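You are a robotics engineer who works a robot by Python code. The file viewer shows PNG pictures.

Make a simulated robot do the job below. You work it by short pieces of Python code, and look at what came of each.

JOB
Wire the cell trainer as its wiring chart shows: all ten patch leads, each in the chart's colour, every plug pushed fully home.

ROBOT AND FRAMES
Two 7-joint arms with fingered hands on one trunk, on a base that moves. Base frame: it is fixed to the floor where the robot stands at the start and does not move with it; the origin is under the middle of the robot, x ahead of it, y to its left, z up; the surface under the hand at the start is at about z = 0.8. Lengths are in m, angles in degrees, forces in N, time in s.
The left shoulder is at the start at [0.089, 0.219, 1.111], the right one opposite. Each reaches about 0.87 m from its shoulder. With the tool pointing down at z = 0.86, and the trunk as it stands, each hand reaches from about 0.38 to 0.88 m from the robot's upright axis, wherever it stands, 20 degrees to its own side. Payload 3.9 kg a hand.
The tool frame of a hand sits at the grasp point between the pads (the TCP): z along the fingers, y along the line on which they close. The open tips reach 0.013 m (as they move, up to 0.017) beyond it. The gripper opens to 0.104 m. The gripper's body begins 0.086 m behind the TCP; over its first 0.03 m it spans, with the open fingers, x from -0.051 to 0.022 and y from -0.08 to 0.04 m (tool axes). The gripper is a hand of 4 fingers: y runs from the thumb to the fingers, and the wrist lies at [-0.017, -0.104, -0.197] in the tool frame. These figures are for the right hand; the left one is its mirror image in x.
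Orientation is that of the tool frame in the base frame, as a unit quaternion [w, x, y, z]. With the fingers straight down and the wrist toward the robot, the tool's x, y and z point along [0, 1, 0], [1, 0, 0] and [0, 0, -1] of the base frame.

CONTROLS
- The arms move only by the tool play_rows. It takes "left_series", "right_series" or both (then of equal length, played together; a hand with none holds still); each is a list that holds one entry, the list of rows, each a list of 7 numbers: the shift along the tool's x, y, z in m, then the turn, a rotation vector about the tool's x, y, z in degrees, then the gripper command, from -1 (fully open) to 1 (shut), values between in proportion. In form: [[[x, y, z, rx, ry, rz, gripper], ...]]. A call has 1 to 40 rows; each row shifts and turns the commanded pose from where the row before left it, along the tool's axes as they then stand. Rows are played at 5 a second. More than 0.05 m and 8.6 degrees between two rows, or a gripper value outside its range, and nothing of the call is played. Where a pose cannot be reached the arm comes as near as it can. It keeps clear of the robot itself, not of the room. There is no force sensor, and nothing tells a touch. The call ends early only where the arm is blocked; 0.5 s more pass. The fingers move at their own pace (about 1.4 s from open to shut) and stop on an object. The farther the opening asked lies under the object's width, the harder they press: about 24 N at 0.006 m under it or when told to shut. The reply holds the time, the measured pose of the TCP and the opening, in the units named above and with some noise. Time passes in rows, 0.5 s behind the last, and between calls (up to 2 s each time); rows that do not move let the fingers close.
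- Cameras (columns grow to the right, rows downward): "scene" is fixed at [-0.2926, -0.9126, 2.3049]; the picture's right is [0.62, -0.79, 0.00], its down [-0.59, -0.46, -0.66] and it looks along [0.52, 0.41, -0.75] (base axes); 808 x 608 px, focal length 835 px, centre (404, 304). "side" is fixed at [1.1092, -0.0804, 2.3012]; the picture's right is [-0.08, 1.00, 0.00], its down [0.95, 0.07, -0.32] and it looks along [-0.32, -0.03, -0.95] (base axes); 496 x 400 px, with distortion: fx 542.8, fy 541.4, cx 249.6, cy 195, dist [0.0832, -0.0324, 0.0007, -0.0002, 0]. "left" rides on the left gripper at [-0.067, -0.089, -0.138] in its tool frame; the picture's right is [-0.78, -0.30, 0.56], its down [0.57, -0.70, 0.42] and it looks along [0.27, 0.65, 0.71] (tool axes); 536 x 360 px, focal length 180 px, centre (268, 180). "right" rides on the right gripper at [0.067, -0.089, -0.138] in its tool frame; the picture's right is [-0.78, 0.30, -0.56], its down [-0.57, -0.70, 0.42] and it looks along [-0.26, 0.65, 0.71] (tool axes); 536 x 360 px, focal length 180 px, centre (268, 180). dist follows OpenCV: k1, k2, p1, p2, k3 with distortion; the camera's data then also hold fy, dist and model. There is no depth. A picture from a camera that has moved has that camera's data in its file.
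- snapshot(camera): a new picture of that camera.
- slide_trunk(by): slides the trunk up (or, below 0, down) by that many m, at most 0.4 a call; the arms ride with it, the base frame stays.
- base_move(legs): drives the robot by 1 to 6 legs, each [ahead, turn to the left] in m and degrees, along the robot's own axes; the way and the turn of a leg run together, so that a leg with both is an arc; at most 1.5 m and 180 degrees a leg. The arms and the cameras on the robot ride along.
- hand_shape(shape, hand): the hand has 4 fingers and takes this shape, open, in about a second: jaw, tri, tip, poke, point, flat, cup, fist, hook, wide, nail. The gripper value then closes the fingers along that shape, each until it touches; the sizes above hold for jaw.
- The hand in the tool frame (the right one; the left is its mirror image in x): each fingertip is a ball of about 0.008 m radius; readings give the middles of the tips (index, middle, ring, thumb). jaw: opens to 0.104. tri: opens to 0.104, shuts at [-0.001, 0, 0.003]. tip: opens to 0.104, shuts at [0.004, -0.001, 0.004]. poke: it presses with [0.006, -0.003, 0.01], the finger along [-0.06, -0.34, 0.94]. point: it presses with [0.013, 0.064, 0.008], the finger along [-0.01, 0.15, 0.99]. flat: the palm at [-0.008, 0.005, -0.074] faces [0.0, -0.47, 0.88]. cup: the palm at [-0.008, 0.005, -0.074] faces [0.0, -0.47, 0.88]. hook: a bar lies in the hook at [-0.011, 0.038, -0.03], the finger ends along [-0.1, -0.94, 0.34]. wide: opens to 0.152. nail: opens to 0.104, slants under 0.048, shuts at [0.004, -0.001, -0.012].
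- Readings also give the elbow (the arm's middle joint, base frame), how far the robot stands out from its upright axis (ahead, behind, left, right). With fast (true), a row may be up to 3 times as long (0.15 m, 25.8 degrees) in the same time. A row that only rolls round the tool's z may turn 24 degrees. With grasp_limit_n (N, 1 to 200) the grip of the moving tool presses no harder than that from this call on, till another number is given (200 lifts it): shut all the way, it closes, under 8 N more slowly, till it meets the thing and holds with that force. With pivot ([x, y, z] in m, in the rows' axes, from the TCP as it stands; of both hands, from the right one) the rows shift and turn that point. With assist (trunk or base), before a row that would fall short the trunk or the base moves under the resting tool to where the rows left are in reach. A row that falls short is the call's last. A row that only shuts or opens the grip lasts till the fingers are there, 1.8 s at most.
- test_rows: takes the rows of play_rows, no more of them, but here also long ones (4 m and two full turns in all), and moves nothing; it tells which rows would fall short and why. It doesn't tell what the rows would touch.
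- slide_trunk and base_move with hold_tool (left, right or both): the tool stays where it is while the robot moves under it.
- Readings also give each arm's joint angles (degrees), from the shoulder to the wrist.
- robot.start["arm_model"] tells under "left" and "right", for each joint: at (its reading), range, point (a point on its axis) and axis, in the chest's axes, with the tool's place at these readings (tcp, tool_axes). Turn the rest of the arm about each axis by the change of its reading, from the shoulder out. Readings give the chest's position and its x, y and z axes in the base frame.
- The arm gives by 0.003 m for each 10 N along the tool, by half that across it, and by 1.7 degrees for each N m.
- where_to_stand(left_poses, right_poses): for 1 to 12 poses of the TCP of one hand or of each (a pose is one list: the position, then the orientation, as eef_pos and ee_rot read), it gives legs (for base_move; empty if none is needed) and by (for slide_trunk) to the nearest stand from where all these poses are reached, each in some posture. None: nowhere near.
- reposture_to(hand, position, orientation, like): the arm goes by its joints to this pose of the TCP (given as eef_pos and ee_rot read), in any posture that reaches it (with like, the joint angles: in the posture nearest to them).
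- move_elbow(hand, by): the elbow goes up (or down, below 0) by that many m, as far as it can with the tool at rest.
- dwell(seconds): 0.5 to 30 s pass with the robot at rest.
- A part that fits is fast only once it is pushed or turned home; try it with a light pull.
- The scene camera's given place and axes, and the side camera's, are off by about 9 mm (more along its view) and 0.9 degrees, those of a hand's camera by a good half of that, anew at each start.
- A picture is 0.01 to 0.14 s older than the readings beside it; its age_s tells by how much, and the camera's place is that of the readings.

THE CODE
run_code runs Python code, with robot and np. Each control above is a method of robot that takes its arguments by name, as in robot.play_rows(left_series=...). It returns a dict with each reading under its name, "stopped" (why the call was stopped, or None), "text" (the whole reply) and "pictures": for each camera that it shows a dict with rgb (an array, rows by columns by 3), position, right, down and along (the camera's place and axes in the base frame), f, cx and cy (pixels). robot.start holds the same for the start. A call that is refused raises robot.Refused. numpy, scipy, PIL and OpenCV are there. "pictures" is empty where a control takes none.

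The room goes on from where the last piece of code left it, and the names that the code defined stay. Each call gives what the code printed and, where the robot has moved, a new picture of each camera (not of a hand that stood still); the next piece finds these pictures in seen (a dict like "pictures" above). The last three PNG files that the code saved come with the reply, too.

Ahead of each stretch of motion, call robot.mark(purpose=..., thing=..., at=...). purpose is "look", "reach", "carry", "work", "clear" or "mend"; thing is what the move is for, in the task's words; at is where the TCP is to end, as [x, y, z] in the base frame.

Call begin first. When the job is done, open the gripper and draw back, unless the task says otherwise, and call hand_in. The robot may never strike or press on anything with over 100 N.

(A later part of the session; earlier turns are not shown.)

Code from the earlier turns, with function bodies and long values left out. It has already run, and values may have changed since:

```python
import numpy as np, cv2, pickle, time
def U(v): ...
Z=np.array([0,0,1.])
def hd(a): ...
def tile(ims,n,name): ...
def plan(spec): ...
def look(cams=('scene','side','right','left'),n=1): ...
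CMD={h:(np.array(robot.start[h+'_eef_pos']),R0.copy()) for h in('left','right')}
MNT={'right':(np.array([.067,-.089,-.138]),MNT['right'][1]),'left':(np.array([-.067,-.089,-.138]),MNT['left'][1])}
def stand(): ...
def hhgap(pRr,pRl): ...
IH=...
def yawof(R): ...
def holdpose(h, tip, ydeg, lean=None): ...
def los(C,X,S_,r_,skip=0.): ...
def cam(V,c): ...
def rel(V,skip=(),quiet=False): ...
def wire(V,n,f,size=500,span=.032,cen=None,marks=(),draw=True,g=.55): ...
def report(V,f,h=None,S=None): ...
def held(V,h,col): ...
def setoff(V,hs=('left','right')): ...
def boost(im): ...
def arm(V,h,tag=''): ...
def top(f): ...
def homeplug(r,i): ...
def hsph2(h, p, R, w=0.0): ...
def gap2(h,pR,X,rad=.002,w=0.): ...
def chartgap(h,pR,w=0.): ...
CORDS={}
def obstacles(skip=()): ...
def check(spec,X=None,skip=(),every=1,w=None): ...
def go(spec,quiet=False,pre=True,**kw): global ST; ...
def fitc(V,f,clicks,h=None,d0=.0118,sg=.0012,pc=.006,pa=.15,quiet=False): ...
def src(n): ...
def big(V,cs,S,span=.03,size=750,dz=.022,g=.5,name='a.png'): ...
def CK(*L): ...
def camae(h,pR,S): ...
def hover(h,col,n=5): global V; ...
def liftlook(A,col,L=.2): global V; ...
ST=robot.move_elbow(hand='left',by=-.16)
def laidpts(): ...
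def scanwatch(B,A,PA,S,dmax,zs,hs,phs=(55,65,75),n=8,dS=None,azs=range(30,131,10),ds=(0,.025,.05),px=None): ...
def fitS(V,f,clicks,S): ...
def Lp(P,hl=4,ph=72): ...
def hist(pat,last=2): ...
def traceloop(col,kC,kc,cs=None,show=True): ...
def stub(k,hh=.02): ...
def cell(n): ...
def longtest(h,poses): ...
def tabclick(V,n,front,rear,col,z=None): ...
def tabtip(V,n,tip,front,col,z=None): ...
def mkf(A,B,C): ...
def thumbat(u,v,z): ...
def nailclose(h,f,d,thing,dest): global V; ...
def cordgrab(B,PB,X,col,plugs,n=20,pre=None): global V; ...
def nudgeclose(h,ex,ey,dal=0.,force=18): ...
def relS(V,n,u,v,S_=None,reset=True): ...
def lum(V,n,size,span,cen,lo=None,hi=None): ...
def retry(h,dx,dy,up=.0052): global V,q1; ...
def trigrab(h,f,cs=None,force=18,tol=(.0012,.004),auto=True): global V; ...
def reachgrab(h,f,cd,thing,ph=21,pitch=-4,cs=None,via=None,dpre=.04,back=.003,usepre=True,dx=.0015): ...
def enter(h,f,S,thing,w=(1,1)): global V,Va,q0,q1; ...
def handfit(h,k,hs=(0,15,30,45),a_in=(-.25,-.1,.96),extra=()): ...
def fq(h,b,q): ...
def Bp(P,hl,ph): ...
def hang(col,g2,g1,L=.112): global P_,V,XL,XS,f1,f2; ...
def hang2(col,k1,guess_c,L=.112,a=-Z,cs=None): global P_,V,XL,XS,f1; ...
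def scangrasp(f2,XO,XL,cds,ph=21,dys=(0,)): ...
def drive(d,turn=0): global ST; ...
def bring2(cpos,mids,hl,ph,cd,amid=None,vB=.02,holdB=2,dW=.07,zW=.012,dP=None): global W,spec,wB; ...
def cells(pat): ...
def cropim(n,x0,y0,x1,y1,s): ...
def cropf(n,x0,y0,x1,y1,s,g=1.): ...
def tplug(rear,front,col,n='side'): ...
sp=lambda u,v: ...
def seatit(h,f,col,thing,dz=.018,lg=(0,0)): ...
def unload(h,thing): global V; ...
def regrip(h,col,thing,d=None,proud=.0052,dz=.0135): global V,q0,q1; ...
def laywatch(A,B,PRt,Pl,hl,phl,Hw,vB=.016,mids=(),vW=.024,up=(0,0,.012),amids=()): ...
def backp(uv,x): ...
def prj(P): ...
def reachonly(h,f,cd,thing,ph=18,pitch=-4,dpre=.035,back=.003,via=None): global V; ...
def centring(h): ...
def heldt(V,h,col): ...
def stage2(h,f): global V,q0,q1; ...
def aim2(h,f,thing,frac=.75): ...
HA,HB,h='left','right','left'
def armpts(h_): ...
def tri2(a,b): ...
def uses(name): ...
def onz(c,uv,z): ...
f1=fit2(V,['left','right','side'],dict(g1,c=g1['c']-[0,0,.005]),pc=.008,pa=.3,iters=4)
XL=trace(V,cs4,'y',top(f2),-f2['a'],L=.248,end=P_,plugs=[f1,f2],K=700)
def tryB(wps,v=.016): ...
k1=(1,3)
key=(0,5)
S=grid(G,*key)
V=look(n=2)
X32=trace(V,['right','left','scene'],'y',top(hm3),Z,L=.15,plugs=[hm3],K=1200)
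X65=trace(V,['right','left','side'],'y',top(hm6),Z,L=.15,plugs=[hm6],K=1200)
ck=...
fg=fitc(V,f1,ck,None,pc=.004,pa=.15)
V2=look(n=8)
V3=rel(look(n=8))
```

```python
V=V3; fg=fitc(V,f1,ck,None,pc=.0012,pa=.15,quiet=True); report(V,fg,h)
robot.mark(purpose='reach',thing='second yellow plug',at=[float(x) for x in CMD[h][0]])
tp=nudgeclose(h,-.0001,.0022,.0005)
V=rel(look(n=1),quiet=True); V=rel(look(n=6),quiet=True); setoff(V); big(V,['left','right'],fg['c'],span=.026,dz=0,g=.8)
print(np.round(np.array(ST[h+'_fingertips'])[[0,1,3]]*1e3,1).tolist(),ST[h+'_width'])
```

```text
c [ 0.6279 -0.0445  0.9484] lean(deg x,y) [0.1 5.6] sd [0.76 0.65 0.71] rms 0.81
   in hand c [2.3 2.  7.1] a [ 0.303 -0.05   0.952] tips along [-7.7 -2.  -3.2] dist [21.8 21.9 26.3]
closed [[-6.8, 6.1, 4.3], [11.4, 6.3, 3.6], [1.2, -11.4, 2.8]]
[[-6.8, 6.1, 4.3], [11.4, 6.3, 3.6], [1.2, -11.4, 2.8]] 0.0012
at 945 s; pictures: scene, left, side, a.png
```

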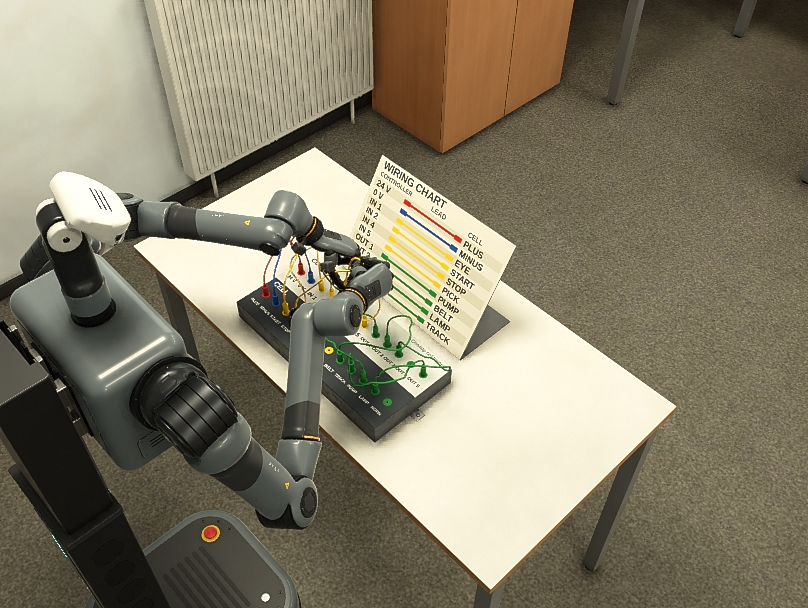

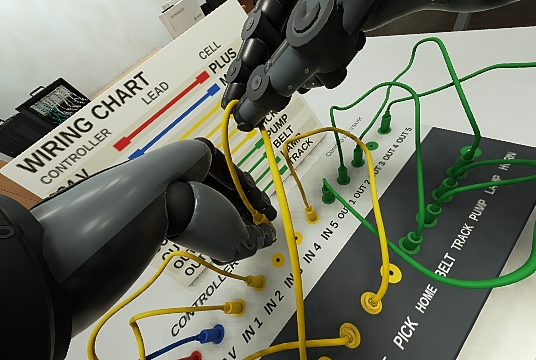

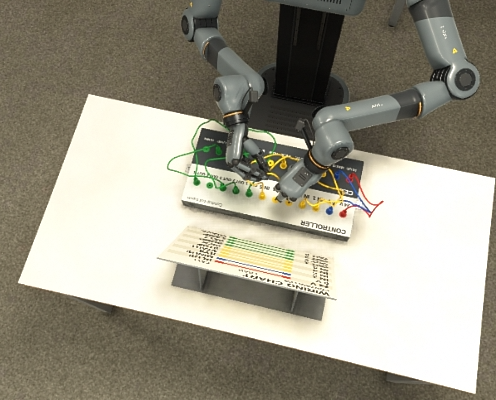

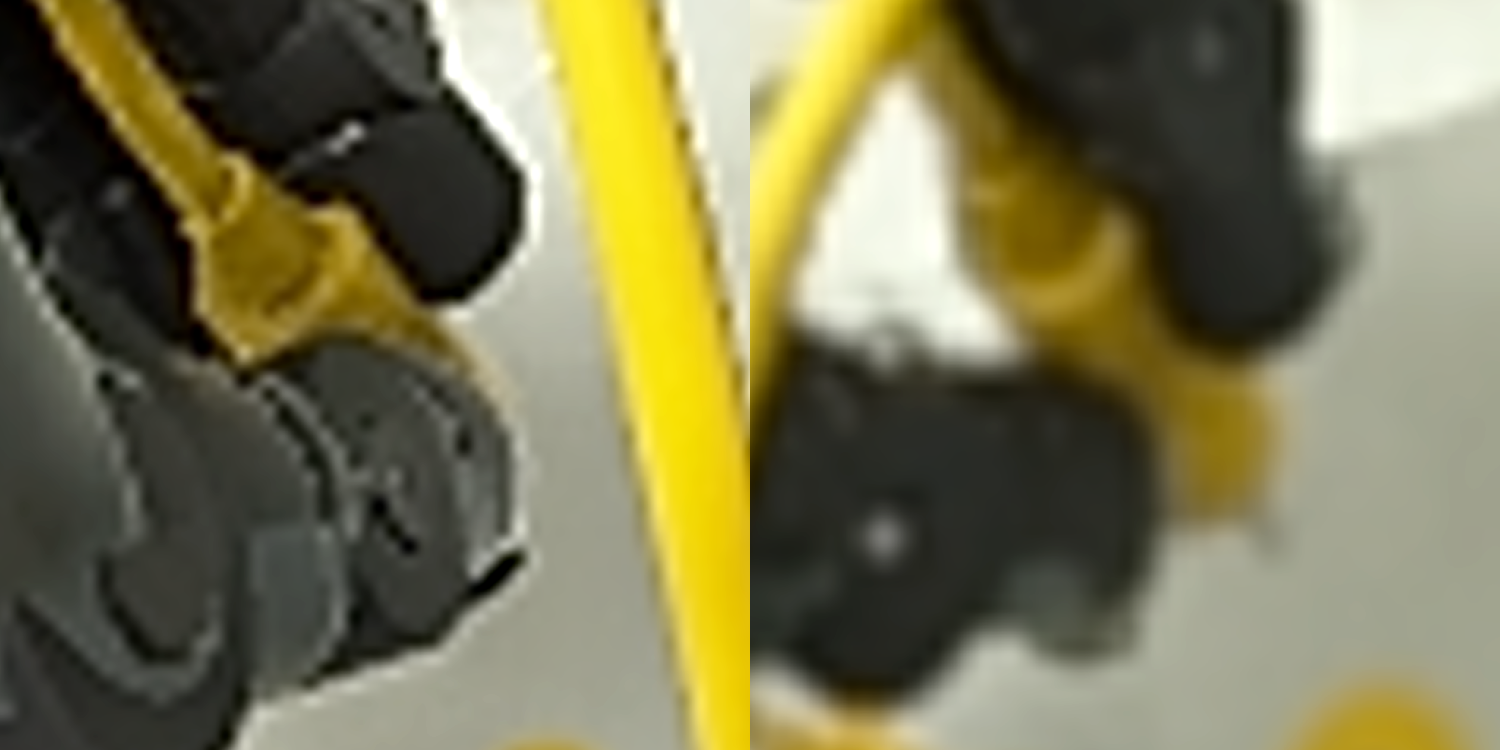

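```python
ck=CK(('left','ring',205,310,.6),('left','ring',245,348,.5),('left','ring',315,305,.5),('left','ring',345,240,.5),('left','top',205,190,.6),('left','edge',415,310,.6),('left','edge',490,380,.7),
      ('right','ring',1000,275,.6),('right','ring',1045,305,.5),('right','ring',1115,245,.5),('right','edge',1030,345,.6),('right','fring',1210,522,.6),('right','fring',1280,440,.6),('right','tip',1262,535,.8))
f=fitc(V,fg,ck,h,pc=.004,pa=.2); report(V,f,h)
tile([boost(wire(V,n_,f,600,.026,cen=fg['c'],g=.8)) for n_ in('left','right')],2,'b.png')
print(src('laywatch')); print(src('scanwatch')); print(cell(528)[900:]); print(yawof(CMD[h][1]),yawof(CMD['right'][1]))
```

```text
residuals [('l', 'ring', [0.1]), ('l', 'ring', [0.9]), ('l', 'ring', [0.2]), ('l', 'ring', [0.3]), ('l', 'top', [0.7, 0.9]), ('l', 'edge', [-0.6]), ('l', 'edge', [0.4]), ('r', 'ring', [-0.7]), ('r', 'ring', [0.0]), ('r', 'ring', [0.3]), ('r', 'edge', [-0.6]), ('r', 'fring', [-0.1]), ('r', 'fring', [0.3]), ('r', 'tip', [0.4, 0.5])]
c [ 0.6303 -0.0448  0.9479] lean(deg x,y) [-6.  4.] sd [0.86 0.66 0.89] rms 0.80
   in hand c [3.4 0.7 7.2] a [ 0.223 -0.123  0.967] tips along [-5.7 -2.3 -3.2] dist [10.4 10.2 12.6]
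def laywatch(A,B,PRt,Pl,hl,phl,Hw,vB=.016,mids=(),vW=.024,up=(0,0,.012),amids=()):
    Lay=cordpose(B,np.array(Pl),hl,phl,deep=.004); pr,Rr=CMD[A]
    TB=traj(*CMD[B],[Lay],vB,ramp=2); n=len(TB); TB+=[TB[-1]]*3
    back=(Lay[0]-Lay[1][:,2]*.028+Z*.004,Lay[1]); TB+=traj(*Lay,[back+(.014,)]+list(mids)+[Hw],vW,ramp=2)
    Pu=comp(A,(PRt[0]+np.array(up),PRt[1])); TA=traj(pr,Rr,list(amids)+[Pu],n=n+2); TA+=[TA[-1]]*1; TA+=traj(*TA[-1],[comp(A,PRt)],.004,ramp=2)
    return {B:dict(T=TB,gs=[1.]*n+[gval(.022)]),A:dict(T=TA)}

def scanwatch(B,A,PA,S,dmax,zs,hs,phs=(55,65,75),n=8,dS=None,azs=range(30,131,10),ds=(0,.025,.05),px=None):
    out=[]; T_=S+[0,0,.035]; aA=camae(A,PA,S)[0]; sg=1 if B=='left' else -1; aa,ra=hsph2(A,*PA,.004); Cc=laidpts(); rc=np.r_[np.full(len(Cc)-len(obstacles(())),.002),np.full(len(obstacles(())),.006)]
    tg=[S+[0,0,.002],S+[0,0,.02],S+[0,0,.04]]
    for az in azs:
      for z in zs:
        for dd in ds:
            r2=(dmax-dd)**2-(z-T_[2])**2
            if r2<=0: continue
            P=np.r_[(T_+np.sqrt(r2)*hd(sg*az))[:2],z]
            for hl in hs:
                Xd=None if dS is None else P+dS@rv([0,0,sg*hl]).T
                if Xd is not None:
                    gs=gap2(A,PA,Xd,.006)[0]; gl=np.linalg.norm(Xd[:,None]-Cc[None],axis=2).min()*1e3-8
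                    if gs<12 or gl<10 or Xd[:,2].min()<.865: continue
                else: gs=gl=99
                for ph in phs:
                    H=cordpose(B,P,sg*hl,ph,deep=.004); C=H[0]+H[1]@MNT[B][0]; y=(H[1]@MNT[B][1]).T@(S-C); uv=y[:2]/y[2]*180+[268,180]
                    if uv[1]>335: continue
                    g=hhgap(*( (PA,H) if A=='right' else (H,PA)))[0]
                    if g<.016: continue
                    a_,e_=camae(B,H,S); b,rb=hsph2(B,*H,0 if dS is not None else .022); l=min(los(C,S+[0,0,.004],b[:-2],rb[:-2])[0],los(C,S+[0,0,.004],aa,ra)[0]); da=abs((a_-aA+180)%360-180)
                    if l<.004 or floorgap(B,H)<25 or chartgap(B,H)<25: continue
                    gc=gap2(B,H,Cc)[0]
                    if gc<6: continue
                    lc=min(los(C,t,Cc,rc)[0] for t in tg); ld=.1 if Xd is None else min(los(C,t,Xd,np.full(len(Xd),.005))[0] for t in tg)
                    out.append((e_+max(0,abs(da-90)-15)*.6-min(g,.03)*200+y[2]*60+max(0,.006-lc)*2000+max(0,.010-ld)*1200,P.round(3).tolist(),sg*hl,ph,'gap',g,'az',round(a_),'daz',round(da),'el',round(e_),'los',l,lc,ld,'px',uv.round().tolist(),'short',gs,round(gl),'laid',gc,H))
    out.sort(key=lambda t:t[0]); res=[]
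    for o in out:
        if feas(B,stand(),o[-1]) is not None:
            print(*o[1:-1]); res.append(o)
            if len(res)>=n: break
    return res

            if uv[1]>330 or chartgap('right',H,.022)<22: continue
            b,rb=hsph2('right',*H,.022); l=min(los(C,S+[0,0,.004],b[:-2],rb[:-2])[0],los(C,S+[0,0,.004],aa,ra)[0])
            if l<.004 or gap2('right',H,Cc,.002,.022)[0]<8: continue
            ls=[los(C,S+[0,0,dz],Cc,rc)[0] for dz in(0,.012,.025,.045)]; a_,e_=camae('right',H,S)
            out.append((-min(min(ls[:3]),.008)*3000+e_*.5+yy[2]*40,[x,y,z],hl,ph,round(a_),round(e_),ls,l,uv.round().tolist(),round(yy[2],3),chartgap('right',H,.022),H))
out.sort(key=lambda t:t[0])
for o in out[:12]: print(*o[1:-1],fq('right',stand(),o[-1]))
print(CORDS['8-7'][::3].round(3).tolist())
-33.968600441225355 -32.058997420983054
at 945 s; pictures: b.png
```

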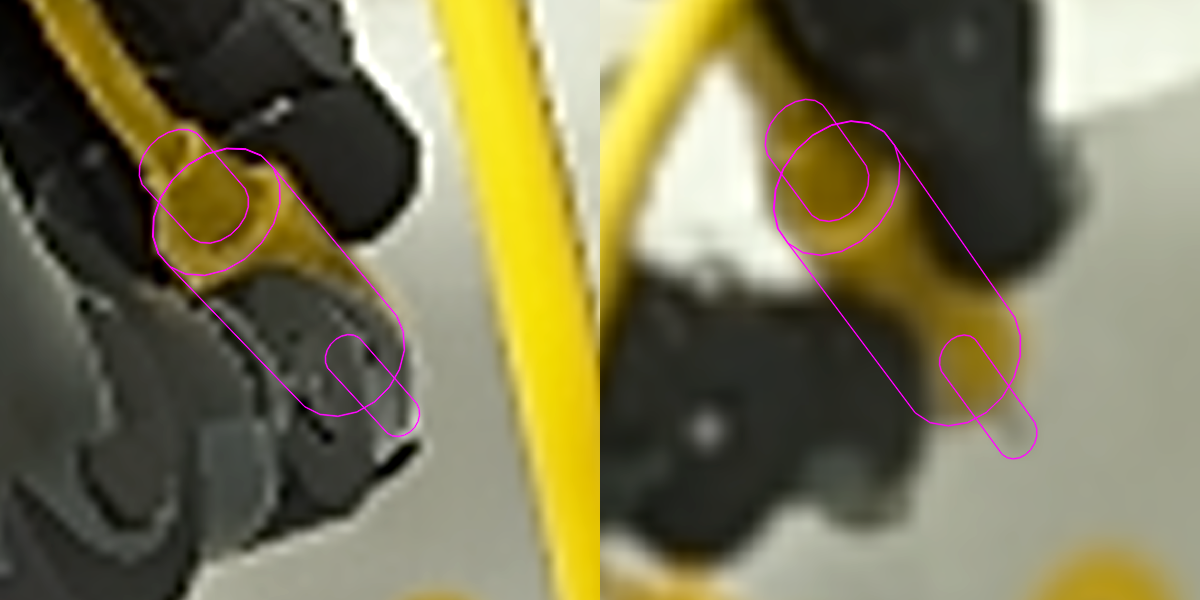

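```python
IH['left']=(np.array([.0024,.0016,.0068]),U([.16,-.12,.98]))
PRt=holdpose('left',S+[0,0,.008],-33); print(camae('left',PRt,S),PRt[0],fq('left',stand(),PRt))
print('6-5',CORDS['6-5'][::3].round(3).tolist()); print('X65',X65[::2].round(3).tolist()); print('8-7',CORDS['8-7'][::4].round(3).tolist()); print('7-9',CORDS['7-9'][::4].round(3).tolist())
Cc=laidpts(); rc=np.r_[np.full(len(Cc)-len(obstacles(())),.002),np.full(len(obstacles(())),.006)]; aa,ra=hsph2('left',*PRt,.004)
print('left-laid',gap2('left',PRt,np.r_[Cc,X32,X65],.003,.004),gap2('left',(PRt[0]-Z*.021,PRt[1]),np.r_[Cc,X32,X65],.003,.004))
# which directions see pin, front ring and body?
for el in(25,35,45):
    s='el %d'%el
    for az in range(-170,-59,10):
        C=S+.25*np.r_[hd(az)[:2]*np.cos(np.radians(el)),np.sin(np.radians(el))]
        s+=' | %d h%s c%s'%(az,[int(1e3*los(C,S+[0,0,dz],aa,ra)[0]) for dz in(.004,.02)],[int(1e3*los(C,S+[0,0,dz],Cc,rc)[0]) for dz in(.004,.02)])
    print(s)
```

```text
(np.float64(169.61128195942484), np.float64(56.461723114192765)) [ 0.63   -0.0611  0.8951]  40
6-5 [[0.529, -0.046, 0.888], [0.531, -0.048, 0.912], [0.532, -0.058, 0.933], [0.536, -0.076, 0.948], [0.546, -0.096, 0.957], [0.559, -0.115, 0.958], [0.569, -0.137, 0.956], [0.581, -0.157, 0.959], [0.6, -0.163, 0.971], [0.617, -0.157, 0.987], [0.633, -0.144, 0.997], [0.638, -0.123, 0.986], [0.629, -0.11, 0.968], [0.622, -0.101, 0.947], [0.623, -0.1, 0.924], [0.628, -0.099, 0.9]]
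X65 [[0.627, -0.099, 0.888], [0.628, -0.099, 0.904], [0.624, -0.1, 0.92], [0.624, -0.099, 0.936], [0.626, -0.1, 0.952], [0.627, -0.101, 0.968], [0.634, -0.109, 0.979], [0.638, -0.124, 0.983], [0.63, -0.137, 0.981], [0.62, -0.149, 0.977]]
8-7 [[0.517, -0.121, 0.888], [0.524, -0.135, 0.916], [0.534, -0.16, 0.932], [0.542, -0.19, 0.939], [0.552, -0.219, 0.949], [0.56, -0.243, 0.966], [0.585, -0.242, 0.983], [0.611, -0.227, 0.971], [0.635, -0.213, 0.966], [0.628, -0.187, 0.956], [0.617, -0.175, 0.929], [0.615, -0.175, 0.897]]
7-9 [[0.506, -0.196, 0.888], [0.502, -0.193, 0.92], [0.488, -0.183, 0.945], [0.475, -0.163, 0.966], [0.48, -0.132, 0.967], [0.481, -0.1, 0.968], [0.498, -0.076, 0.957], [0.526, -0.076, 0.947], [0.554, -0.091, 0.944], [0.582, -0.106, 0.939], [0.607, -0.121, 0.927], [0.621, -0.134, 0.902]]
left-laid (13.8, (10, 418)) (10.8, (35, 522))
el 25 | -170 h[19, 7] c[29, 27] | -160 h[21, 8] c[21, 25] | -150 h[22, 10] c[4, 9] | -140 h[23, 11] c[1, -2] | -130 h[24, 11] c[10, 5] | -120 h[23, 10] c[8, 5] | -110 h[22, 9] c[2, 2] | -100 h[21, 8] c[-3, -3] | -90 h[21, 7] c[0, 0] | -80 h[21, 7] c[7, 6] | -70 h[21, 8] c[12, 12] | -60 h[22, 9] c[18, 18]
el 35 | -170 h[15, 4] c[2, -1] | -160 h[17, 6] c[-1, 1] | -150 h[18, 8] c[7, 9] | -140 h[19, 9] c[17, 20] | -130 h[19, 8] c[14, 15] | -120 h[18, 7] c[8, 10] | -110 h[17, 5] c[2, 5] | -100 h[16, 4] c[-4, 0] | -90 h[16, 4] c[0, 1] | -80 h[16, 4] c[6, 9] | -70 h[16, 4] c[12, 14] | -60 h[17, 5] c[18, 18]
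el 45 | -170 h[10, 2] c[2, 5] | -160 h[12, 4] c[1, 1] | -150 h[14, 6] c[7, 0] | -140 h[16, 7] c[4, 0] | -130 h[14, 6] c[-1, 2] | -120 h[13, 4] c[2, -1] | -110 h[11, 2] c[0, 1] | -100 h[10, 1] c[1, -1] | -90 h[10, 0] c[3, 5] | -80 h[10, 0] c[7, 10] | -70 h[10, 0] c[13, 15] | -60 h[11, 2] c[18, 20]
at 945 s; pictures: none, as the robot has not moved
```

```python
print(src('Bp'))
CL=PRt[0]+PRt[1]@MNT['left'][0]; dl=U(S-CL)
out=[]
for x in np.arange(.50,.741,.02):
  for y in np.arange(-.27,-.109,.02):
    for z in(.97,.99,1.005,1.02,1.035):
      for hl in(-30,-20,-10,0,10,20,30,45):
        for ph in(65,75,85,95):
            H=Bp([x,y,z],hl,ph); C=H[0]+H[1]@MNT['right'][0]; yy=(H[1]@MNT['right'][1]).T@(S-C); uv=yy[:2]/yy[2]*180+[268,180]
            if yy[2]<=0 or uv[1]>330 or uv[0]<15 or uv[0]>520: continue
            a_,e_=camae('right',H,S)
            if e_>46: continue
            ls=[los(C,S+[0,0,dz],Cc,rc)[0] for dz in(0,.012,.025)]
            if min(ls)<.004: continue
            b,rb=hsph2('right',*H,.022); l=min(los(C,S+[0,0,.004],b[:-2],rb[:-2])[0],los(C,S+[0,0,.004],aa,ra)[0])
            if l<.004 or gap2('right',H,Cc,.002,.022)[0]<8 or chartgap('right',H,.022)<22: continue
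            sep=np.degrees(np.arccos(U(S-C)@dl))
            out.append((-min(min(ls),.008)*1500+e_*.5+yy[2]*70-min(sep,55)*.3,np.round([x,y,z],3).tolist(),hl,ph,'az',round(a_),'el',round(e_),'sep',round(sep),ls,l,uv.round().tolist(),round(yy[2],3),H))
out.sort(key=lambda t:t[0]); print(len(out))
for lo,hi in((-180,-112),(-112,0)):
    n_=0
    for o in out:
        if not lo<=o[5]<hi: continue
        m=fq('right',stand(),o[-1])
        if m.strip()!='-' and hhgap(o[-1],PRt)[0]>.015:
            print(round(o[0],1),*o[1:-1],m); n_+=1
            if n_>=9: break
    print()
```

```text
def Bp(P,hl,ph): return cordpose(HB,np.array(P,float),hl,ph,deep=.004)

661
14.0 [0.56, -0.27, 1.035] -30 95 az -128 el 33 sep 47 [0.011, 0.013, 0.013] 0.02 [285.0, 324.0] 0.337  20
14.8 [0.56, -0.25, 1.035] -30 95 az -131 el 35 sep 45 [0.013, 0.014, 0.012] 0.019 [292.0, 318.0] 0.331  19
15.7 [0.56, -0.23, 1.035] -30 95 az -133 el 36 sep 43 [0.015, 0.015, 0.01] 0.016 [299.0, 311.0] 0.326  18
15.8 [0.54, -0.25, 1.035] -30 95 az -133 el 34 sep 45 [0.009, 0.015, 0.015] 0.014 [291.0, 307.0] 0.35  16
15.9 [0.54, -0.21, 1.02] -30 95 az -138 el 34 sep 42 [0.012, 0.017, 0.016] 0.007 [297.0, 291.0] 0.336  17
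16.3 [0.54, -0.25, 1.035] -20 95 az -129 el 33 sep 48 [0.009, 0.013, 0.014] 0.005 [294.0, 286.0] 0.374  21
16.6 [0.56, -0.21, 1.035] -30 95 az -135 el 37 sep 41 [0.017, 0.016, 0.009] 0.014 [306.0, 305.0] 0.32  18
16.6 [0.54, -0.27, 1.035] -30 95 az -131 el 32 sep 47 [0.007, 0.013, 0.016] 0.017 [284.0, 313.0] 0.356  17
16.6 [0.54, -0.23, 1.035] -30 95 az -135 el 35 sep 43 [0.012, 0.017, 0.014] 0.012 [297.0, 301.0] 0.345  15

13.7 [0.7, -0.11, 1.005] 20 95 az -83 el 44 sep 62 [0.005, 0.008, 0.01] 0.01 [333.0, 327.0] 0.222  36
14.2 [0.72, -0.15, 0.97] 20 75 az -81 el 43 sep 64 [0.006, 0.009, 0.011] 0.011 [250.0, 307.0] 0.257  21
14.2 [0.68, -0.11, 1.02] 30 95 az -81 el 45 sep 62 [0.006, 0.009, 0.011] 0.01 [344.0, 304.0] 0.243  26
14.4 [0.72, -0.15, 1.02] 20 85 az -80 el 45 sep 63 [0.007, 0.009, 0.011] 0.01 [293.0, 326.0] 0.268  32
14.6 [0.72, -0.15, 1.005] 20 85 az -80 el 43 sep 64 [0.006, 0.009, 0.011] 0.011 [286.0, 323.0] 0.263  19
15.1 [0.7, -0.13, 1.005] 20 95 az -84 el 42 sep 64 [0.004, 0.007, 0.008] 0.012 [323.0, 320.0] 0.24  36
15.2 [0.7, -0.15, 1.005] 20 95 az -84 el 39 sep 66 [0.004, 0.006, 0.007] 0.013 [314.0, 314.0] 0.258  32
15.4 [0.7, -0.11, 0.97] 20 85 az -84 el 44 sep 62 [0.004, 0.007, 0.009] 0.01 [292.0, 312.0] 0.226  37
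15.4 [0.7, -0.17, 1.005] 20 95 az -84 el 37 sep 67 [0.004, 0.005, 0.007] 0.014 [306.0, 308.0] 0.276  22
at 945 s; pictures: none, as the robot has not moved
```

```python
out=[]
for x in np.arange(.54,.681,.02):
  for y in np.arange(-.27,-.109,.02):
    for z in(1.005,1.02,1.035,1.05):
      for hl in(-55,-45,-38,-30,-20):
        for ph in(85,90,95,102):
            H=Bp([x,y,z],hl,ph); C=H[0]+H[1]@MNT['right'][0]; yy=(H[1]@MNT['right'][1]).T@(S-C); uv=yy[:2]/yy[2]*180+[268,180]
            if yy[2]<=0 or uv[1]>338 or uv[0]<15 or uv[0]>520: continue
            a_,e_=camae('right',H,S)
            if e_>43 or a_>-112: continue
            ls=[los(C,S+[0,0,dz],Cc,rc)[0] for dz in(0,.012,.025)]
            if min(ls)<.004: continue
            b,rb=hsph2('right',*H,.022); l=min(los(C,S+[0,0,.004],b[:-2],rb[:-2])[0],los(C,S+[0,0,.004],aa,ra)[0])
            g_=gap2('right',H,Cc,.002,.022)[0]
            if l<.004 or g_<8 or chartgap('right',H,.022)<22: continue
            sep=np.degrees(np.arccos(U(S-C)@dl))
            out.append((-min(min(ls),.008)*1500+e_*.4+yy[2]*120-min(sep,55)*.3,np.round([x,y,z],3).tolist(),hl,ph,'az',round(a_),'el',round(e_),'sep',round(sep),ls,l,uv.round().tolist(),round(yy[2],3),'laid',g_,H))
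out.sort(key=lambda t:t[0]); print(len(out)); n_=0
for o in out:
    m=fq('right',stand(),o[-1])
    if m.strip()!='-' and hhgap(o[-1],PRt)[0]>.015:
        print(round(o[0],1),*o[1:-1],m); n_+=1
        if n_>=14: break
print(XL[::2].round(3).tolist()); print(top(homeplug(*k1)))
```

```text
388
23.7 [0.56, -0.17, 1.02] -55 102 az -155 el 37 sep 30 [0.008, 0.012, 0.008] 0.016 [331.0, 334.0] 0.25 laid 15.0  22
24.2 [0.54, -0.21, 1.02] -45 102 az -145 el 33 sep 39 [0.008, 0.011, 0.015] 0.02 [312.0, 326.0] 0.291 laid 10.6  33
24.5 [0.56, -0.17, 1.02] -45 102 az -149 el 36 sep 34 [0.011, 0.015, 0.012] 0.018 [329.0, 315.0] 0.27 laid 12.5  23
24.6 [0.58, -0.23, 1.05] -30 102 az -130 el 36 sep 45 [0.014, 0.014, 0.009] 0.019 [327.0, 332.0] 0.296 laid 14.5  23
24.8 [0.56, -0.19, 1.035] -45 102 az -146 el 37 sep 35 [0.02, 0.018, 0.011] 0.018 [331.0, 330.0] 0.272 laid 15.1  26
24.9 [0.56, -0.17, 1.02] -38 102 az -145 el 35 sep 37 [0.016, 0.019, 0.014] 0.017 [329.0, 303.0] 0.282 laid 9.5  38
25.3 [0.56, -0.23, 1.05] -38 102 az -136 el 36 sep 41 [0.016, 0.017, 0.012] 0.02 [324.0, 338.0] 0.295 laid 20.0  20
25.5 [0.56, -0.19, 1.035] -38 102 az -142 el 36 sep 38 [0.02, 0.02, 0.013] 0.019 [330.0, 316.0] 0.287 laid 10.7  22
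25.6 [0.56, -0.15, 1.02] -45 102 az -153 el 37 sep 32 [0.01, 0.013, 0.009] 0.016 [335.0, 304.0] 0.269 laid 8.9  22
25.6 [0.54, -0.21, 1.035] -45 102 az -145 el 34 sep 38 [0.013, 0.017, 0.015] 0.019 [320.0, 329.0] 0.293 laid 21.9  30
25.8 [0.56, -0.15, 1.02] -38 102 az -148 el 36 sep 34 [0.014, 0.017, 0.011] 0.014 [335.0, 293.0] 0.279 laid 13.3  37
25.9 [0.56, -0.27, 1.05] -30 102 az -128 el 33 sep 48 [0.009, 0.013, 0.015] 0.02 [311.0, 333.0] 0.327 laid 16.8  21
25.9 [0.56, -0.17, 1.035] -45 102 az -149 el 38 sep 33 [0.018, 0.016, 0.008] 0.017 [337.0, 319.0] 0.271 laid 22.9  22
26.0 [0.54, -0.23, 1.035] -38 102 az -139 el 33 sep 42 [0.009, 0.015, 0.018] 0.02 [313.0, 323.0] 0.313 laid 17.3  18
[[0.54, 0.03, 0.888], [0.541, 0.027, 0.904], [0.545, 0.023, 0.919], [0.549, 0.02, 0.934], [0.553, 0.013, 0.948], [0.556, 0.002, 0.96], [0.559, -0.007, 0.972], [0.56, -0.017, 0.985], [0.563, -0.026, 0.998], [0.566, -0.034, 1.011], [0.572, -0.044, 1.023], [0.579, -0.054, 1.032], [0.59, -0.064, 1.036], [0.603, -0.074, 1.034], [0.615, -0.084, 1.032], [0.629, -0.09, 1.037]]
[0.5404 0.0296 0.8883]
at 945 s; pictures: none, as the robot has not moved
```

```python
Hw=Bp([.578,-.228,1.048],-30,100); print(fq('right',stand(),Hw),camae('right',Hw,S))
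C=Hw[0]+Hw[1]@MNT['right'][0]; yy=(Hw[1]@MNT['right'][1]).T@(S-C); print(yy[:2]/yy[2]*180+[268,180])
spec=laywatch(HA,HB,PRt,[.612,-.110,1.006],-28,64,Hw,vB=.008,mids=[Bp([.588,-.12,1.06],-29,73),Bp([.58,-.18,1.066],-30,87)],up=(0,.001,.016))
check(spec,every=2); pp=plan(spec); print([round(float(np.linalg.norm(b[0]-(a[0]+a[1]@(IH[h][0]-IH[h][1]*.022)))),3) for a,b in zip(pp[HA][0],pp[HB][0])],min(hhgap(b,a)[0] for a,b in zip(pp[HA][0],pp[HB][0])))
print([gap2('left',a,XL[:24],.002,.004)[0] for a in pp[HA][0]])
print([gap2('right',b,np.r_[Cc,X65],.002,.022)[0] for b in pp[HB][0]])
```

```text
22 (np.float64(-130.50165482769356), np.float64(36.602457995244315))
[320.4949 328.0007]
 0 hh   25 | r [ 0.633 -0.097  1.047] floor 166.5 chart 196 plugs 129.7 laid (20.8, (31, 403)) | l [ 0.629 -0.047  0.957] floor 89.8 chart 152 plugs 67.6 laid (32.0, (29, 362))
 2 hh   28 | r [ 0.627 -0.101  1.035] floor 154.3 chart 195 plugs 117.5 laid (10.3, (31, 402)) | l [ 0.629 -0.05   0.947] floor 80.4 chart 148 plugs 57.7 laid (30.1, (10, 412))
 4 hh   29 | r [ 0.62  -0.105  1.021] floor 140.3 chart 193 plugs 104.1 laid (-0.3, (31, 401)) | l [ 0.629 -0.053  0.936] floor 69.7 chart 143 plugs 46.6 laid (25.4, (10, 413))
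 6 hh   30 | r [ 0.613 -0.109  1.009] floor 128.0 chart 192 plugs 91.5 laid (-7.1, (31, 400)) | l [ 0.63  -0.057  0.925] floor 59.0 chart 138 plugs 35.6 laid (22.4, (11, 413))
 8 hh   30 | r [ 0.612 -0.11   1.007] floor 126.3 chart 188 plugs 89.7 laid (-7.7, (31, 400)) | l [ 0.63  -0.06   0.915] floor 49.6 chart 134 plugs 26.4 laid (19.2, (9, 417))
10 hh   31 | r [ 0.612 -0.11   1.007] floor 126.3 chart 188 plugs 89.7 laid (-7.7, (31, 400)) | l [ 0.63  -0.06   0.914] floor 48.3 chart 134 plugs 25.1 laid (18.6, (9, 417))
12 hh   50 | r [ 0.606 -0.126  1.012] floor 131.3 chart 193 plugs 94.1 laid (1.5, (19, 402)) | l [ 0.63  -0.061  0.91 ] floor 44.3 chart 132 plugs 22.2 laid (18.0, (9, 417))
14 hh   65 | r [ 0.592 -0.123  1.049] floor 164.6 chart 223 plugs 128.8 laid (36.9, (31, 400)) | l [ 0.63  -0.061  0.902] floor 36.3 chart 128 plugs 17.2 laid (16.2, (10, 417))
16 hh   87 | r [ 0.582 -0.149  1.066] floor 167.4 chart 234 plugs 138.7 laid (51.3, (34, 257)) | l [ 0.63  -0.061  0.898] floor 32.3 chart 126 plugs 15.2 laid (15.1, (10, 418))
18 hh  137 | r [ 0.579 -0.204  1.062] floor 124.0 chart 223 plugs 121.4 laid (30.1, (31, 258)) | l [ 0.63  -0.061  0.898] floor 32.3 chart 126 plugs 15.2 laid (15.1, (10, 418))
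20 hh  159 | r [ 0.578 -0.228  1.049] floor 95.5 chart 212 plugs 102.9 laid (14.6, (34, 67)) | l [ 0.63  -0.061  0.898] floor 32.3 chart 126 plugs 15.2 laid (15.1, (10, 418))
21 rows: every row is in reach
[0.091, 0.09, 0.089, 0.089, 0.088, 0.088, 0.089, 0.091, 0.094, 0.095, 0.095, 0.099, 0.112, 0.128, 0.152, 0.168, 0.183, 0.202, 0.213, 0.22, 0.222] 0.025
[18.3, 17.7, 17.1, 17.4, 18.3, 18.8, 18.5, 15.8, 14.2, 13.7, 13.7, 13.7, 13.8, 13.3, 12.0, 10.9, 10.5, 10.5, 10.5, 10.5, 10.5]
[20.8, 16.0, 10.3, 4.3, -0.3, -4.2, -7.1, -7.7, -7.7, -7.7, -7.7, -3.6, 1.5, 13.0, 36.9, 46.3, 51.3, 41.1, 30.1, 21.5, 14.6]
at 945 s; pictures: scene, side
```

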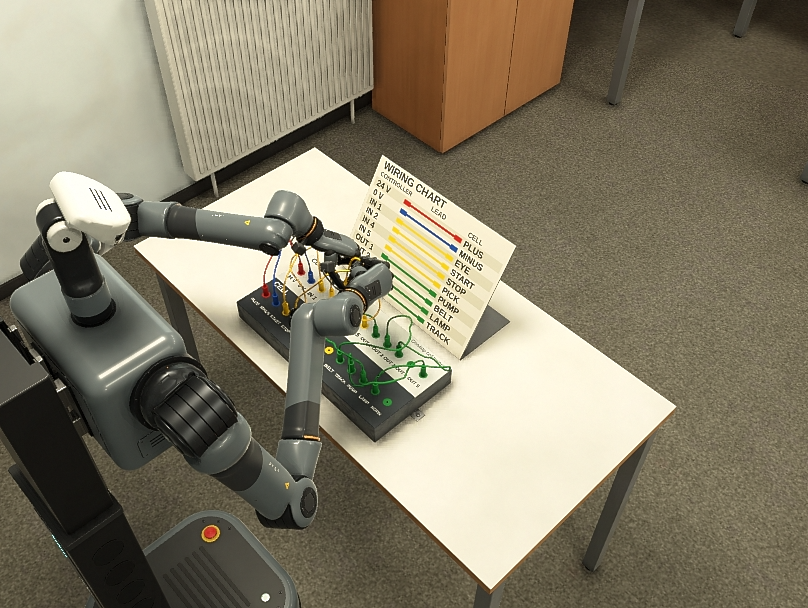

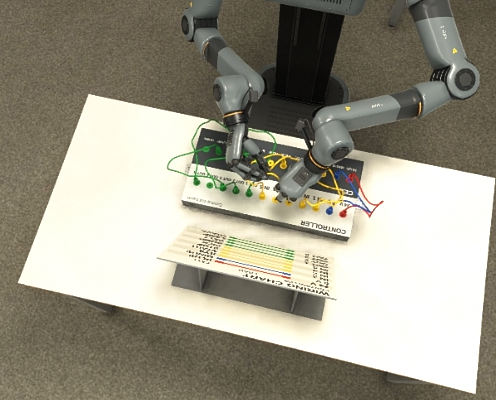

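```python
spec=laywatch(HA,HB,PRt,[.612,-.106,1.022],-28,64,Hw,vB=.007,mids=[Bp([.588,-.118,1.068],-29,73),Bp([.58,-.18,1.07],-30,87)],up=(0,.002,.030))
check(spec,every=3); pp=plan(spec); print([round(float(np.linalg.norm(b[0]-(a[0]+a[1]@(IH[h][0]-IH[h][1]*.022)))),3) for a,b in zip(pp[HA][0],pp[HB][0])],min(hhgap(b,a)[0] for a,b in zip(pp[HA][0],pp[HB][0])))
print([gap2('right',b,np.r_[Cc,X65],.002,.022)[0] for b in pp[HB][0]]); print(pp[HB][1] if len(pp[HB])>1 else '')
print([round(float(a[0][2]),3) for a in pp[HA][0]])
```

```text
0 hh   25 | r [ 0.633 -0.097  1.048] floor 167.0 chart 196 plugs 130.1 laid (21.2, (31, 403)) | l [ 0.629 -0.047  0.957] floor 90.1 chart 152 plugs 67.8 laid (32.2, (29, 362))
 3 hh   28 | r [ 0.621 -0.102  1.033] floor 152.7 chart 198 plugs 115.9 laid (9.9, (31, 402)) | l [ 0.629 -0.052  0.945] floor 78.8 chart 148 plugs 55.0 laid (28.1, (10, 412))
 6 hh   29 | r [ 0.612 -0.106  1.023] floor 142.3 chart 200 plugs 106.1 laid (4.3, (31, 401)) | l [ 0.63  -0.057  0.932] floor 66.4 chart 143 plugs 41.1 laid (21.7, (10, 413))
 9 hh   29 | r [ 0.612 -0.106  1.023] floor 142.3 chart 196 plugs 106.1 laid (4.3, (31, 401)) | l [ 0.63  -0.059  0.928] floor 62.3 chart 141 plugs 36.5 laid (20.5, (10, 413))
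12 hh   59 | r [ 0.6   -0.127  1.039] floor 157.9 chart 212 plugs 121.2 laid (25.8, (18, 403)) | l [ 0.63  -0.06   0.919] floor 53.7 chart 137 plugs 29.4 laid (19.7, (10, 415))
15 hh   90 | r [ 0.582 -0.153  1.071] floor 169.3 chart 236 plugs 142.5 laid (54.0, (34, 257)) | l [ 0.63  -0.061  0.906] floor 40.8 chart 130 plugs 20.0 laid (17.1, (10, 417))
18 hh  154 | r [ 0.578 -0.223  1.053] floor 102.8 chart 215 plugs 108.2 laid (21.6, (34, 67)) | l [ 0.63  -0.061  0.898] floor 32.3 chart 126 plugs 15.2 laid (15.1, (10, 418))
19 hh  159 | r [ 0.578 -0.228  1.049] floor 95.5 chart 212 plugs 102.9 laid (14.6, (34, 67)) | l [ 0.63  -0.061  0.898] floor 32.3 chart 126 plugs 15.2 laid (15.1, (10, 418))
20 rows: every row is in reach
[0.091, 0.09, 0.09, 0.09, 0.089, 0.09, 0.092, 0.094, 0.095, 0.095, 0.099, 0.112, 0.128, 0.152, 0.165, 0.183, 0.203, 0.215, 0.22, 0.222] 0.025
[21.2, 17.8, 14.0, 9.9, 7.3, 4.9, 4.3, 4.3, 4.3, 4.3, 6.3, 15.1, 25.8, 47.5, 52.2, 54.0, 44.0, 31.8, 21.6, 14.6]
[1.0, 1.0, 1.0, 1.0, 1.0, 1.0, 1.0, 0.5769230769230769, 0.5769230769230769, 0.5769230769230769, 0.5769230769230769, 0.5769230769230769, 0.5769230769230769, 0.5769230769230769, 0.5769230769230769, 0.5769230769230769, 0.5769230769230769, 0.5769230769230769, 0.5769230769230769, 0.5769230769230769]
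[0.957, 0.954, 0.949, 0.945, 0.941, 0.936, 0.932, 0.929, 0.928, 0.928, 0.927, 0.923, 0.919, 0.915, 0.91, 0.906, 0.902, 0.899, 0.898, 0.898]
at 945 s; pictures: scene, side
```

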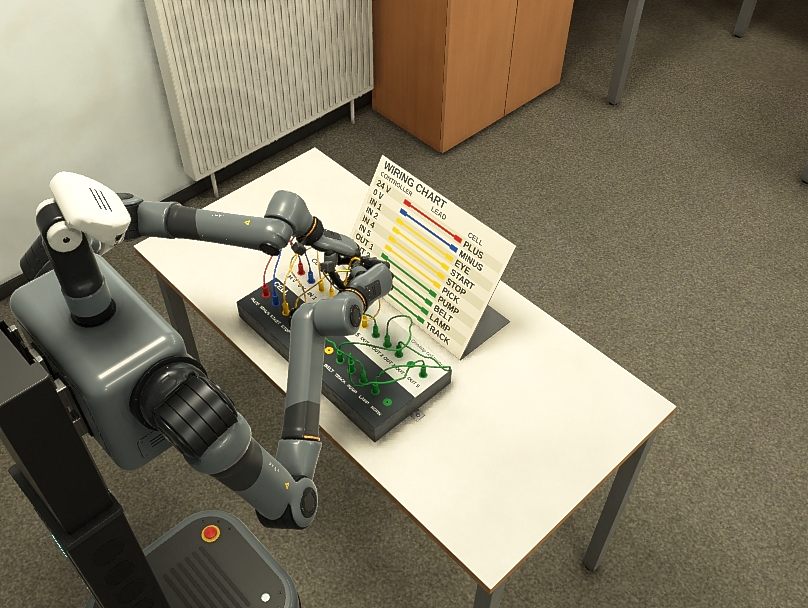

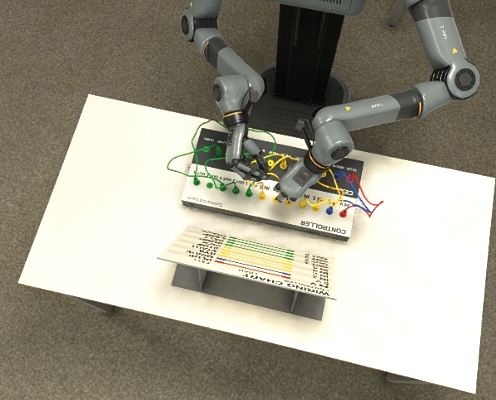

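```python
robot.mark(purpose='carry',thing='yellow plug over IN 4',at=[float(x) for x in PRt[0]])
go(spec); hover(h,'y'); V=rel(look(n=8),skip=[key],quiet=True); V=rel(look(n=8),skip=[key]); arm(V,h); setoff(V); big(V,['left','right'],S,span=.027,dz=.02,g=.8)
tile([boost(wire(V,n_,held(V,h,'y'),375,.027,cen=S+[0,0,.02],g=.5,marks=[S])) for n_ in('left','right')],2,'b.png')
print(np.round(np.array(ST[h+'_fingertips'])[[0,1,3]]*1e3,1).tolist())
```

```text
20 rows, clock 949.1
  right [ 0.5774 -0.2289  1.0502] err [-0.5 -0.7  1.2] w 0.0237 q [-8, 35, -20, 119, 33, 1, 93]
  left [ 0.6283 -0.0618  0.8956] err [-1.7 -0.4 -2. ] w 0.0012 q [37, 42, -56, 106, 30, -50, 48]
left n 3 dt [ 0.51 -1.23  0.2 ] dr [ 0.03 -0.    0.06] sd [0.2  0.19 0.22] max px 0.1
right n 1 dt [ 0.47 -1.18 -0.87] dr [-0.01  0.   -0.01] sd [1.23 1.58 1.33] max px 0.01
 left true [ 0.6296 -0.0606  0.8942] minus cmd mm [-0.39  0.75 -3.39] deg [-0.17 -0.25  0.02] tips [[-6.8, 6.1, 4.3], [11.4, 6.3, 3.6], [1.2, -11.4, 2.8]]
left n 3 dt [ 0.51 -1.24  0.19] dr [ 0.03 -0.    0.06] sd [0.2  0.19 0.22] max px 0.09
right n 1 dt [ 0.46 -1.17 -0.87] dr [-0.01  0.   -0.01] sd [1.23 1.57 1.33] max px 0.01
 left true [ 0.6297 -0.0606  0.8942] minus cmd mm [-0.39  0.74 -3.4 ] deg [-0.17 -0.25  0.02] tips [[-6.8, 6.1, 4.3], [11.4, 6.3, 3.6], [1.2, -11.4, 2.8]]
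[[-6.8, 6.1, 4.3], [11.4, 6.3, 3.6], [1.2, -11.4, 2.8]]
at 949 s; pictures: scene, right, left, side, a.png, b.png
```

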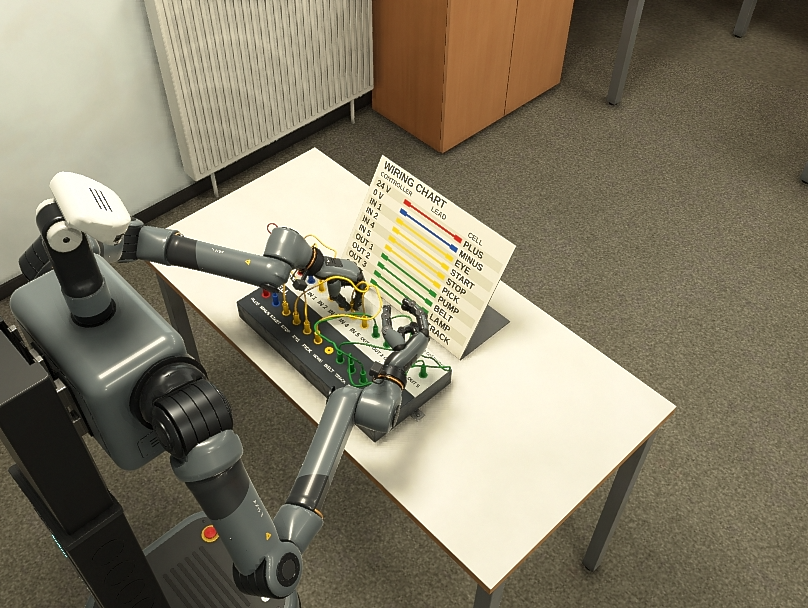

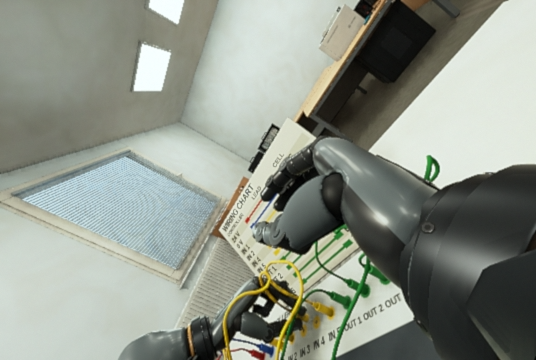

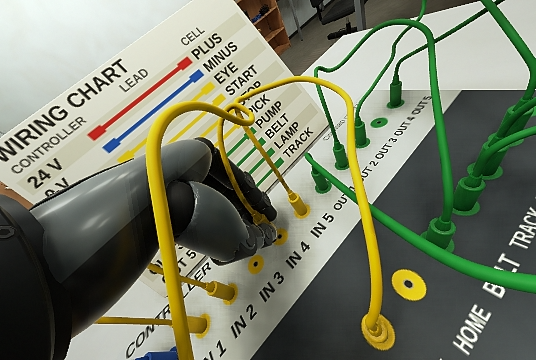

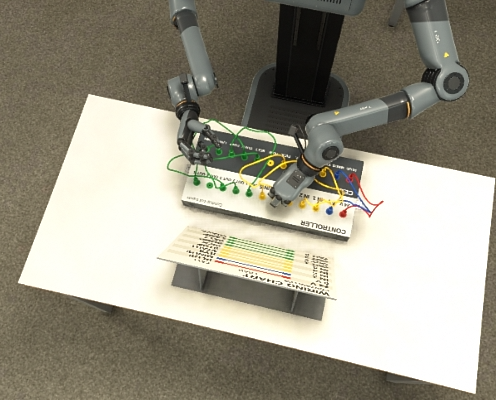

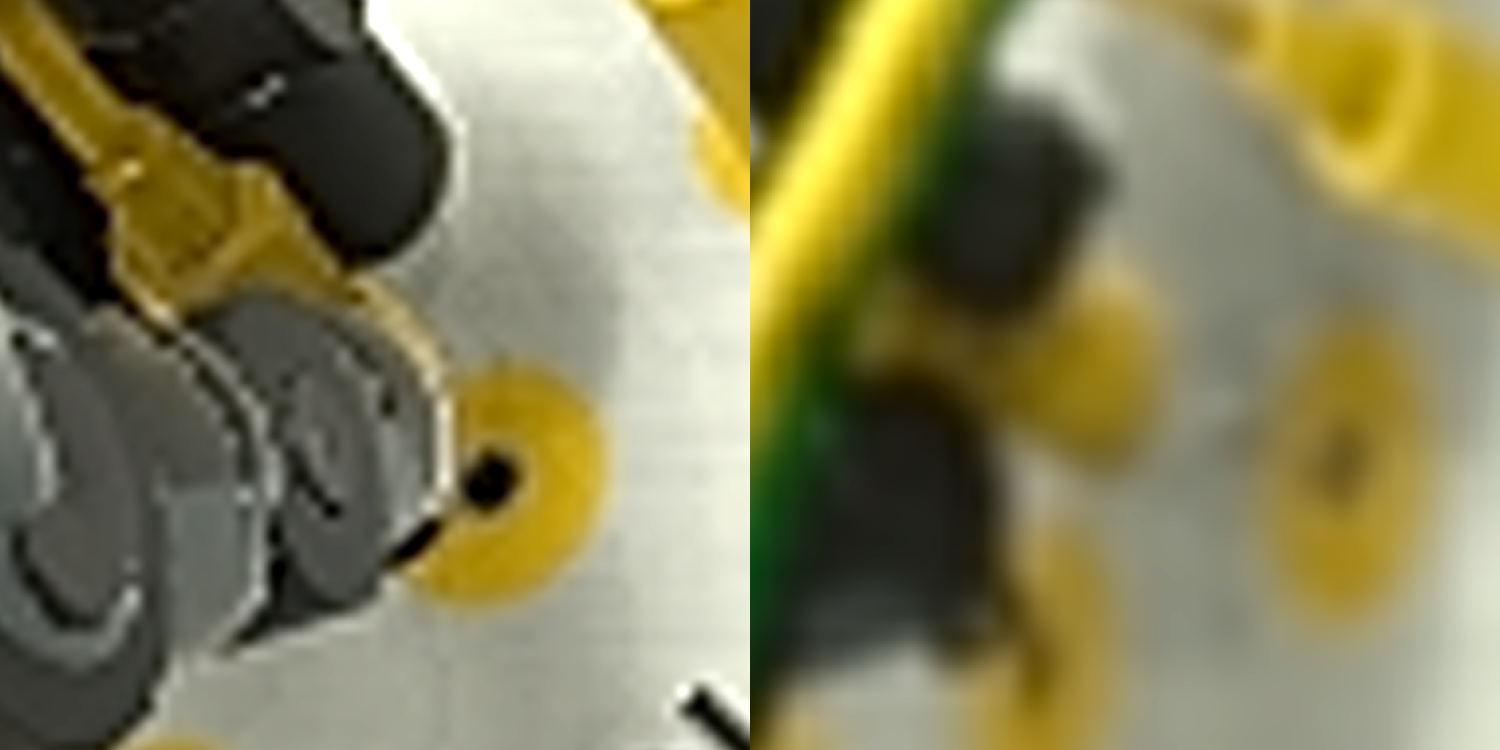

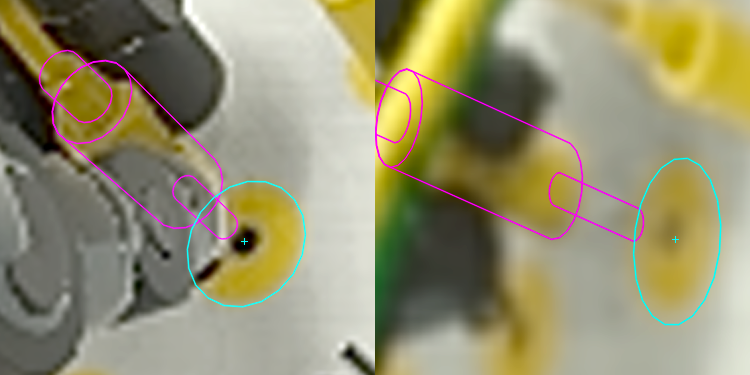

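```python
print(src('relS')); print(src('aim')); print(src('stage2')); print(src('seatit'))
V=rel(look(n=14),skip=[key],quiet=True); setoff(V); big(V,['left','right'],S,span=.027,dz=.02,g=.8)
tile([boost(wire(V,n_,None,750,.027,cen=S+[0,0,.02],g=g_,draw=False)) for n_,g_ in(('left',.6),('right',1.3))],2,'b.png')
```

```text
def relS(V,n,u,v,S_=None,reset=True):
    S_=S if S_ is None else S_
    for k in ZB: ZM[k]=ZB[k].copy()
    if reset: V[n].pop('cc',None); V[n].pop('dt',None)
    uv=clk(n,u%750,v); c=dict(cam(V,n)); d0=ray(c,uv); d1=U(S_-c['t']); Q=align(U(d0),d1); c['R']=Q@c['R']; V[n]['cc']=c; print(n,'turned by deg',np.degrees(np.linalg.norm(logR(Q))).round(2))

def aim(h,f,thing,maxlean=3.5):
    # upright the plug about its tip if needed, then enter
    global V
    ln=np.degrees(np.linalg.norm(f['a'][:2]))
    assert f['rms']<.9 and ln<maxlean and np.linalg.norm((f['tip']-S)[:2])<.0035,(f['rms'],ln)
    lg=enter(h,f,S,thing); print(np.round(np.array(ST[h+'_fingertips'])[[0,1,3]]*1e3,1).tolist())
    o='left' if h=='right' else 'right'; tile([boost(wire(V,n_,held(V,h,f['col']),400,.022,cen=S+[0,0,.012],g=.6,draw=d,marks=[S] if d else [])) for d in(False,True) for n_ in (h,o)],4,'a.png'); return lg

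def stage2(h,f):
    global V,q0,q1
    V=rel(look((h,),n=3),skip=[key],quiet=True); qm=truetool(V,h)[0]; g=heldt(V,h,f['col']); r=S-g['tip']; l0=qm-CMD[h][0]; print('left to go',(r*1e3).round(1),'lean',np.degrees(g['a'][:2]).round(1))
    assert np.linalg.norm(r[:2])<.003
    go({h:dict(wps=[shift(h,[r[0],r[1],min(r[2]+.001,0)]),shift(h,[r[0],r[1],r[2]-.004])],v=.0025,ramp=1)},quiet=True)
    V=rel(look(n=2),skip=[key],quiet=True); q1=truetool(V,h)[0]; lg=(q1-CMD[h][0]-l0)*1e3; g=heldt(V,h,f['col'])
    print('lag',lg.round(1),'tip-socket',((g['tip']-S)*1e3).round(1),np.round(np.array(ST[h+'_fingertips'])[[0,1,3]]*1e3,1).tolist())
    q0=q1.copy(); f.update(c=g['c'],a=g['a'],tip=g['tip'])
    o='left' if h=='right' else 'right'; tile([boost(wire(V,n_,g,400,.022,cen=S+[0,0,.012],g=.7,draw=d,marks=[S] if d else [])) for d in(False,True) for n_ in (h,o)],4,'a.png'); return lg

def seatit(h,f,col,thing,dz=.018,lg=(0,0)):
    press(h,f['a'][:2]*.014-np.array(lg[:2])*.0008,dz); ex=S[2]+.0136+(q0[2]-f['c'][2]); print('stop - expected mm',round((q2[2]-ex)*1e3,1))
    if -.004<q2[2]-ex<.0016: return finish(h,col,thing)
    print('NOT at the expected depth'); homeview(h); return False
at 949 s; pictures: a.png, b.png
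```

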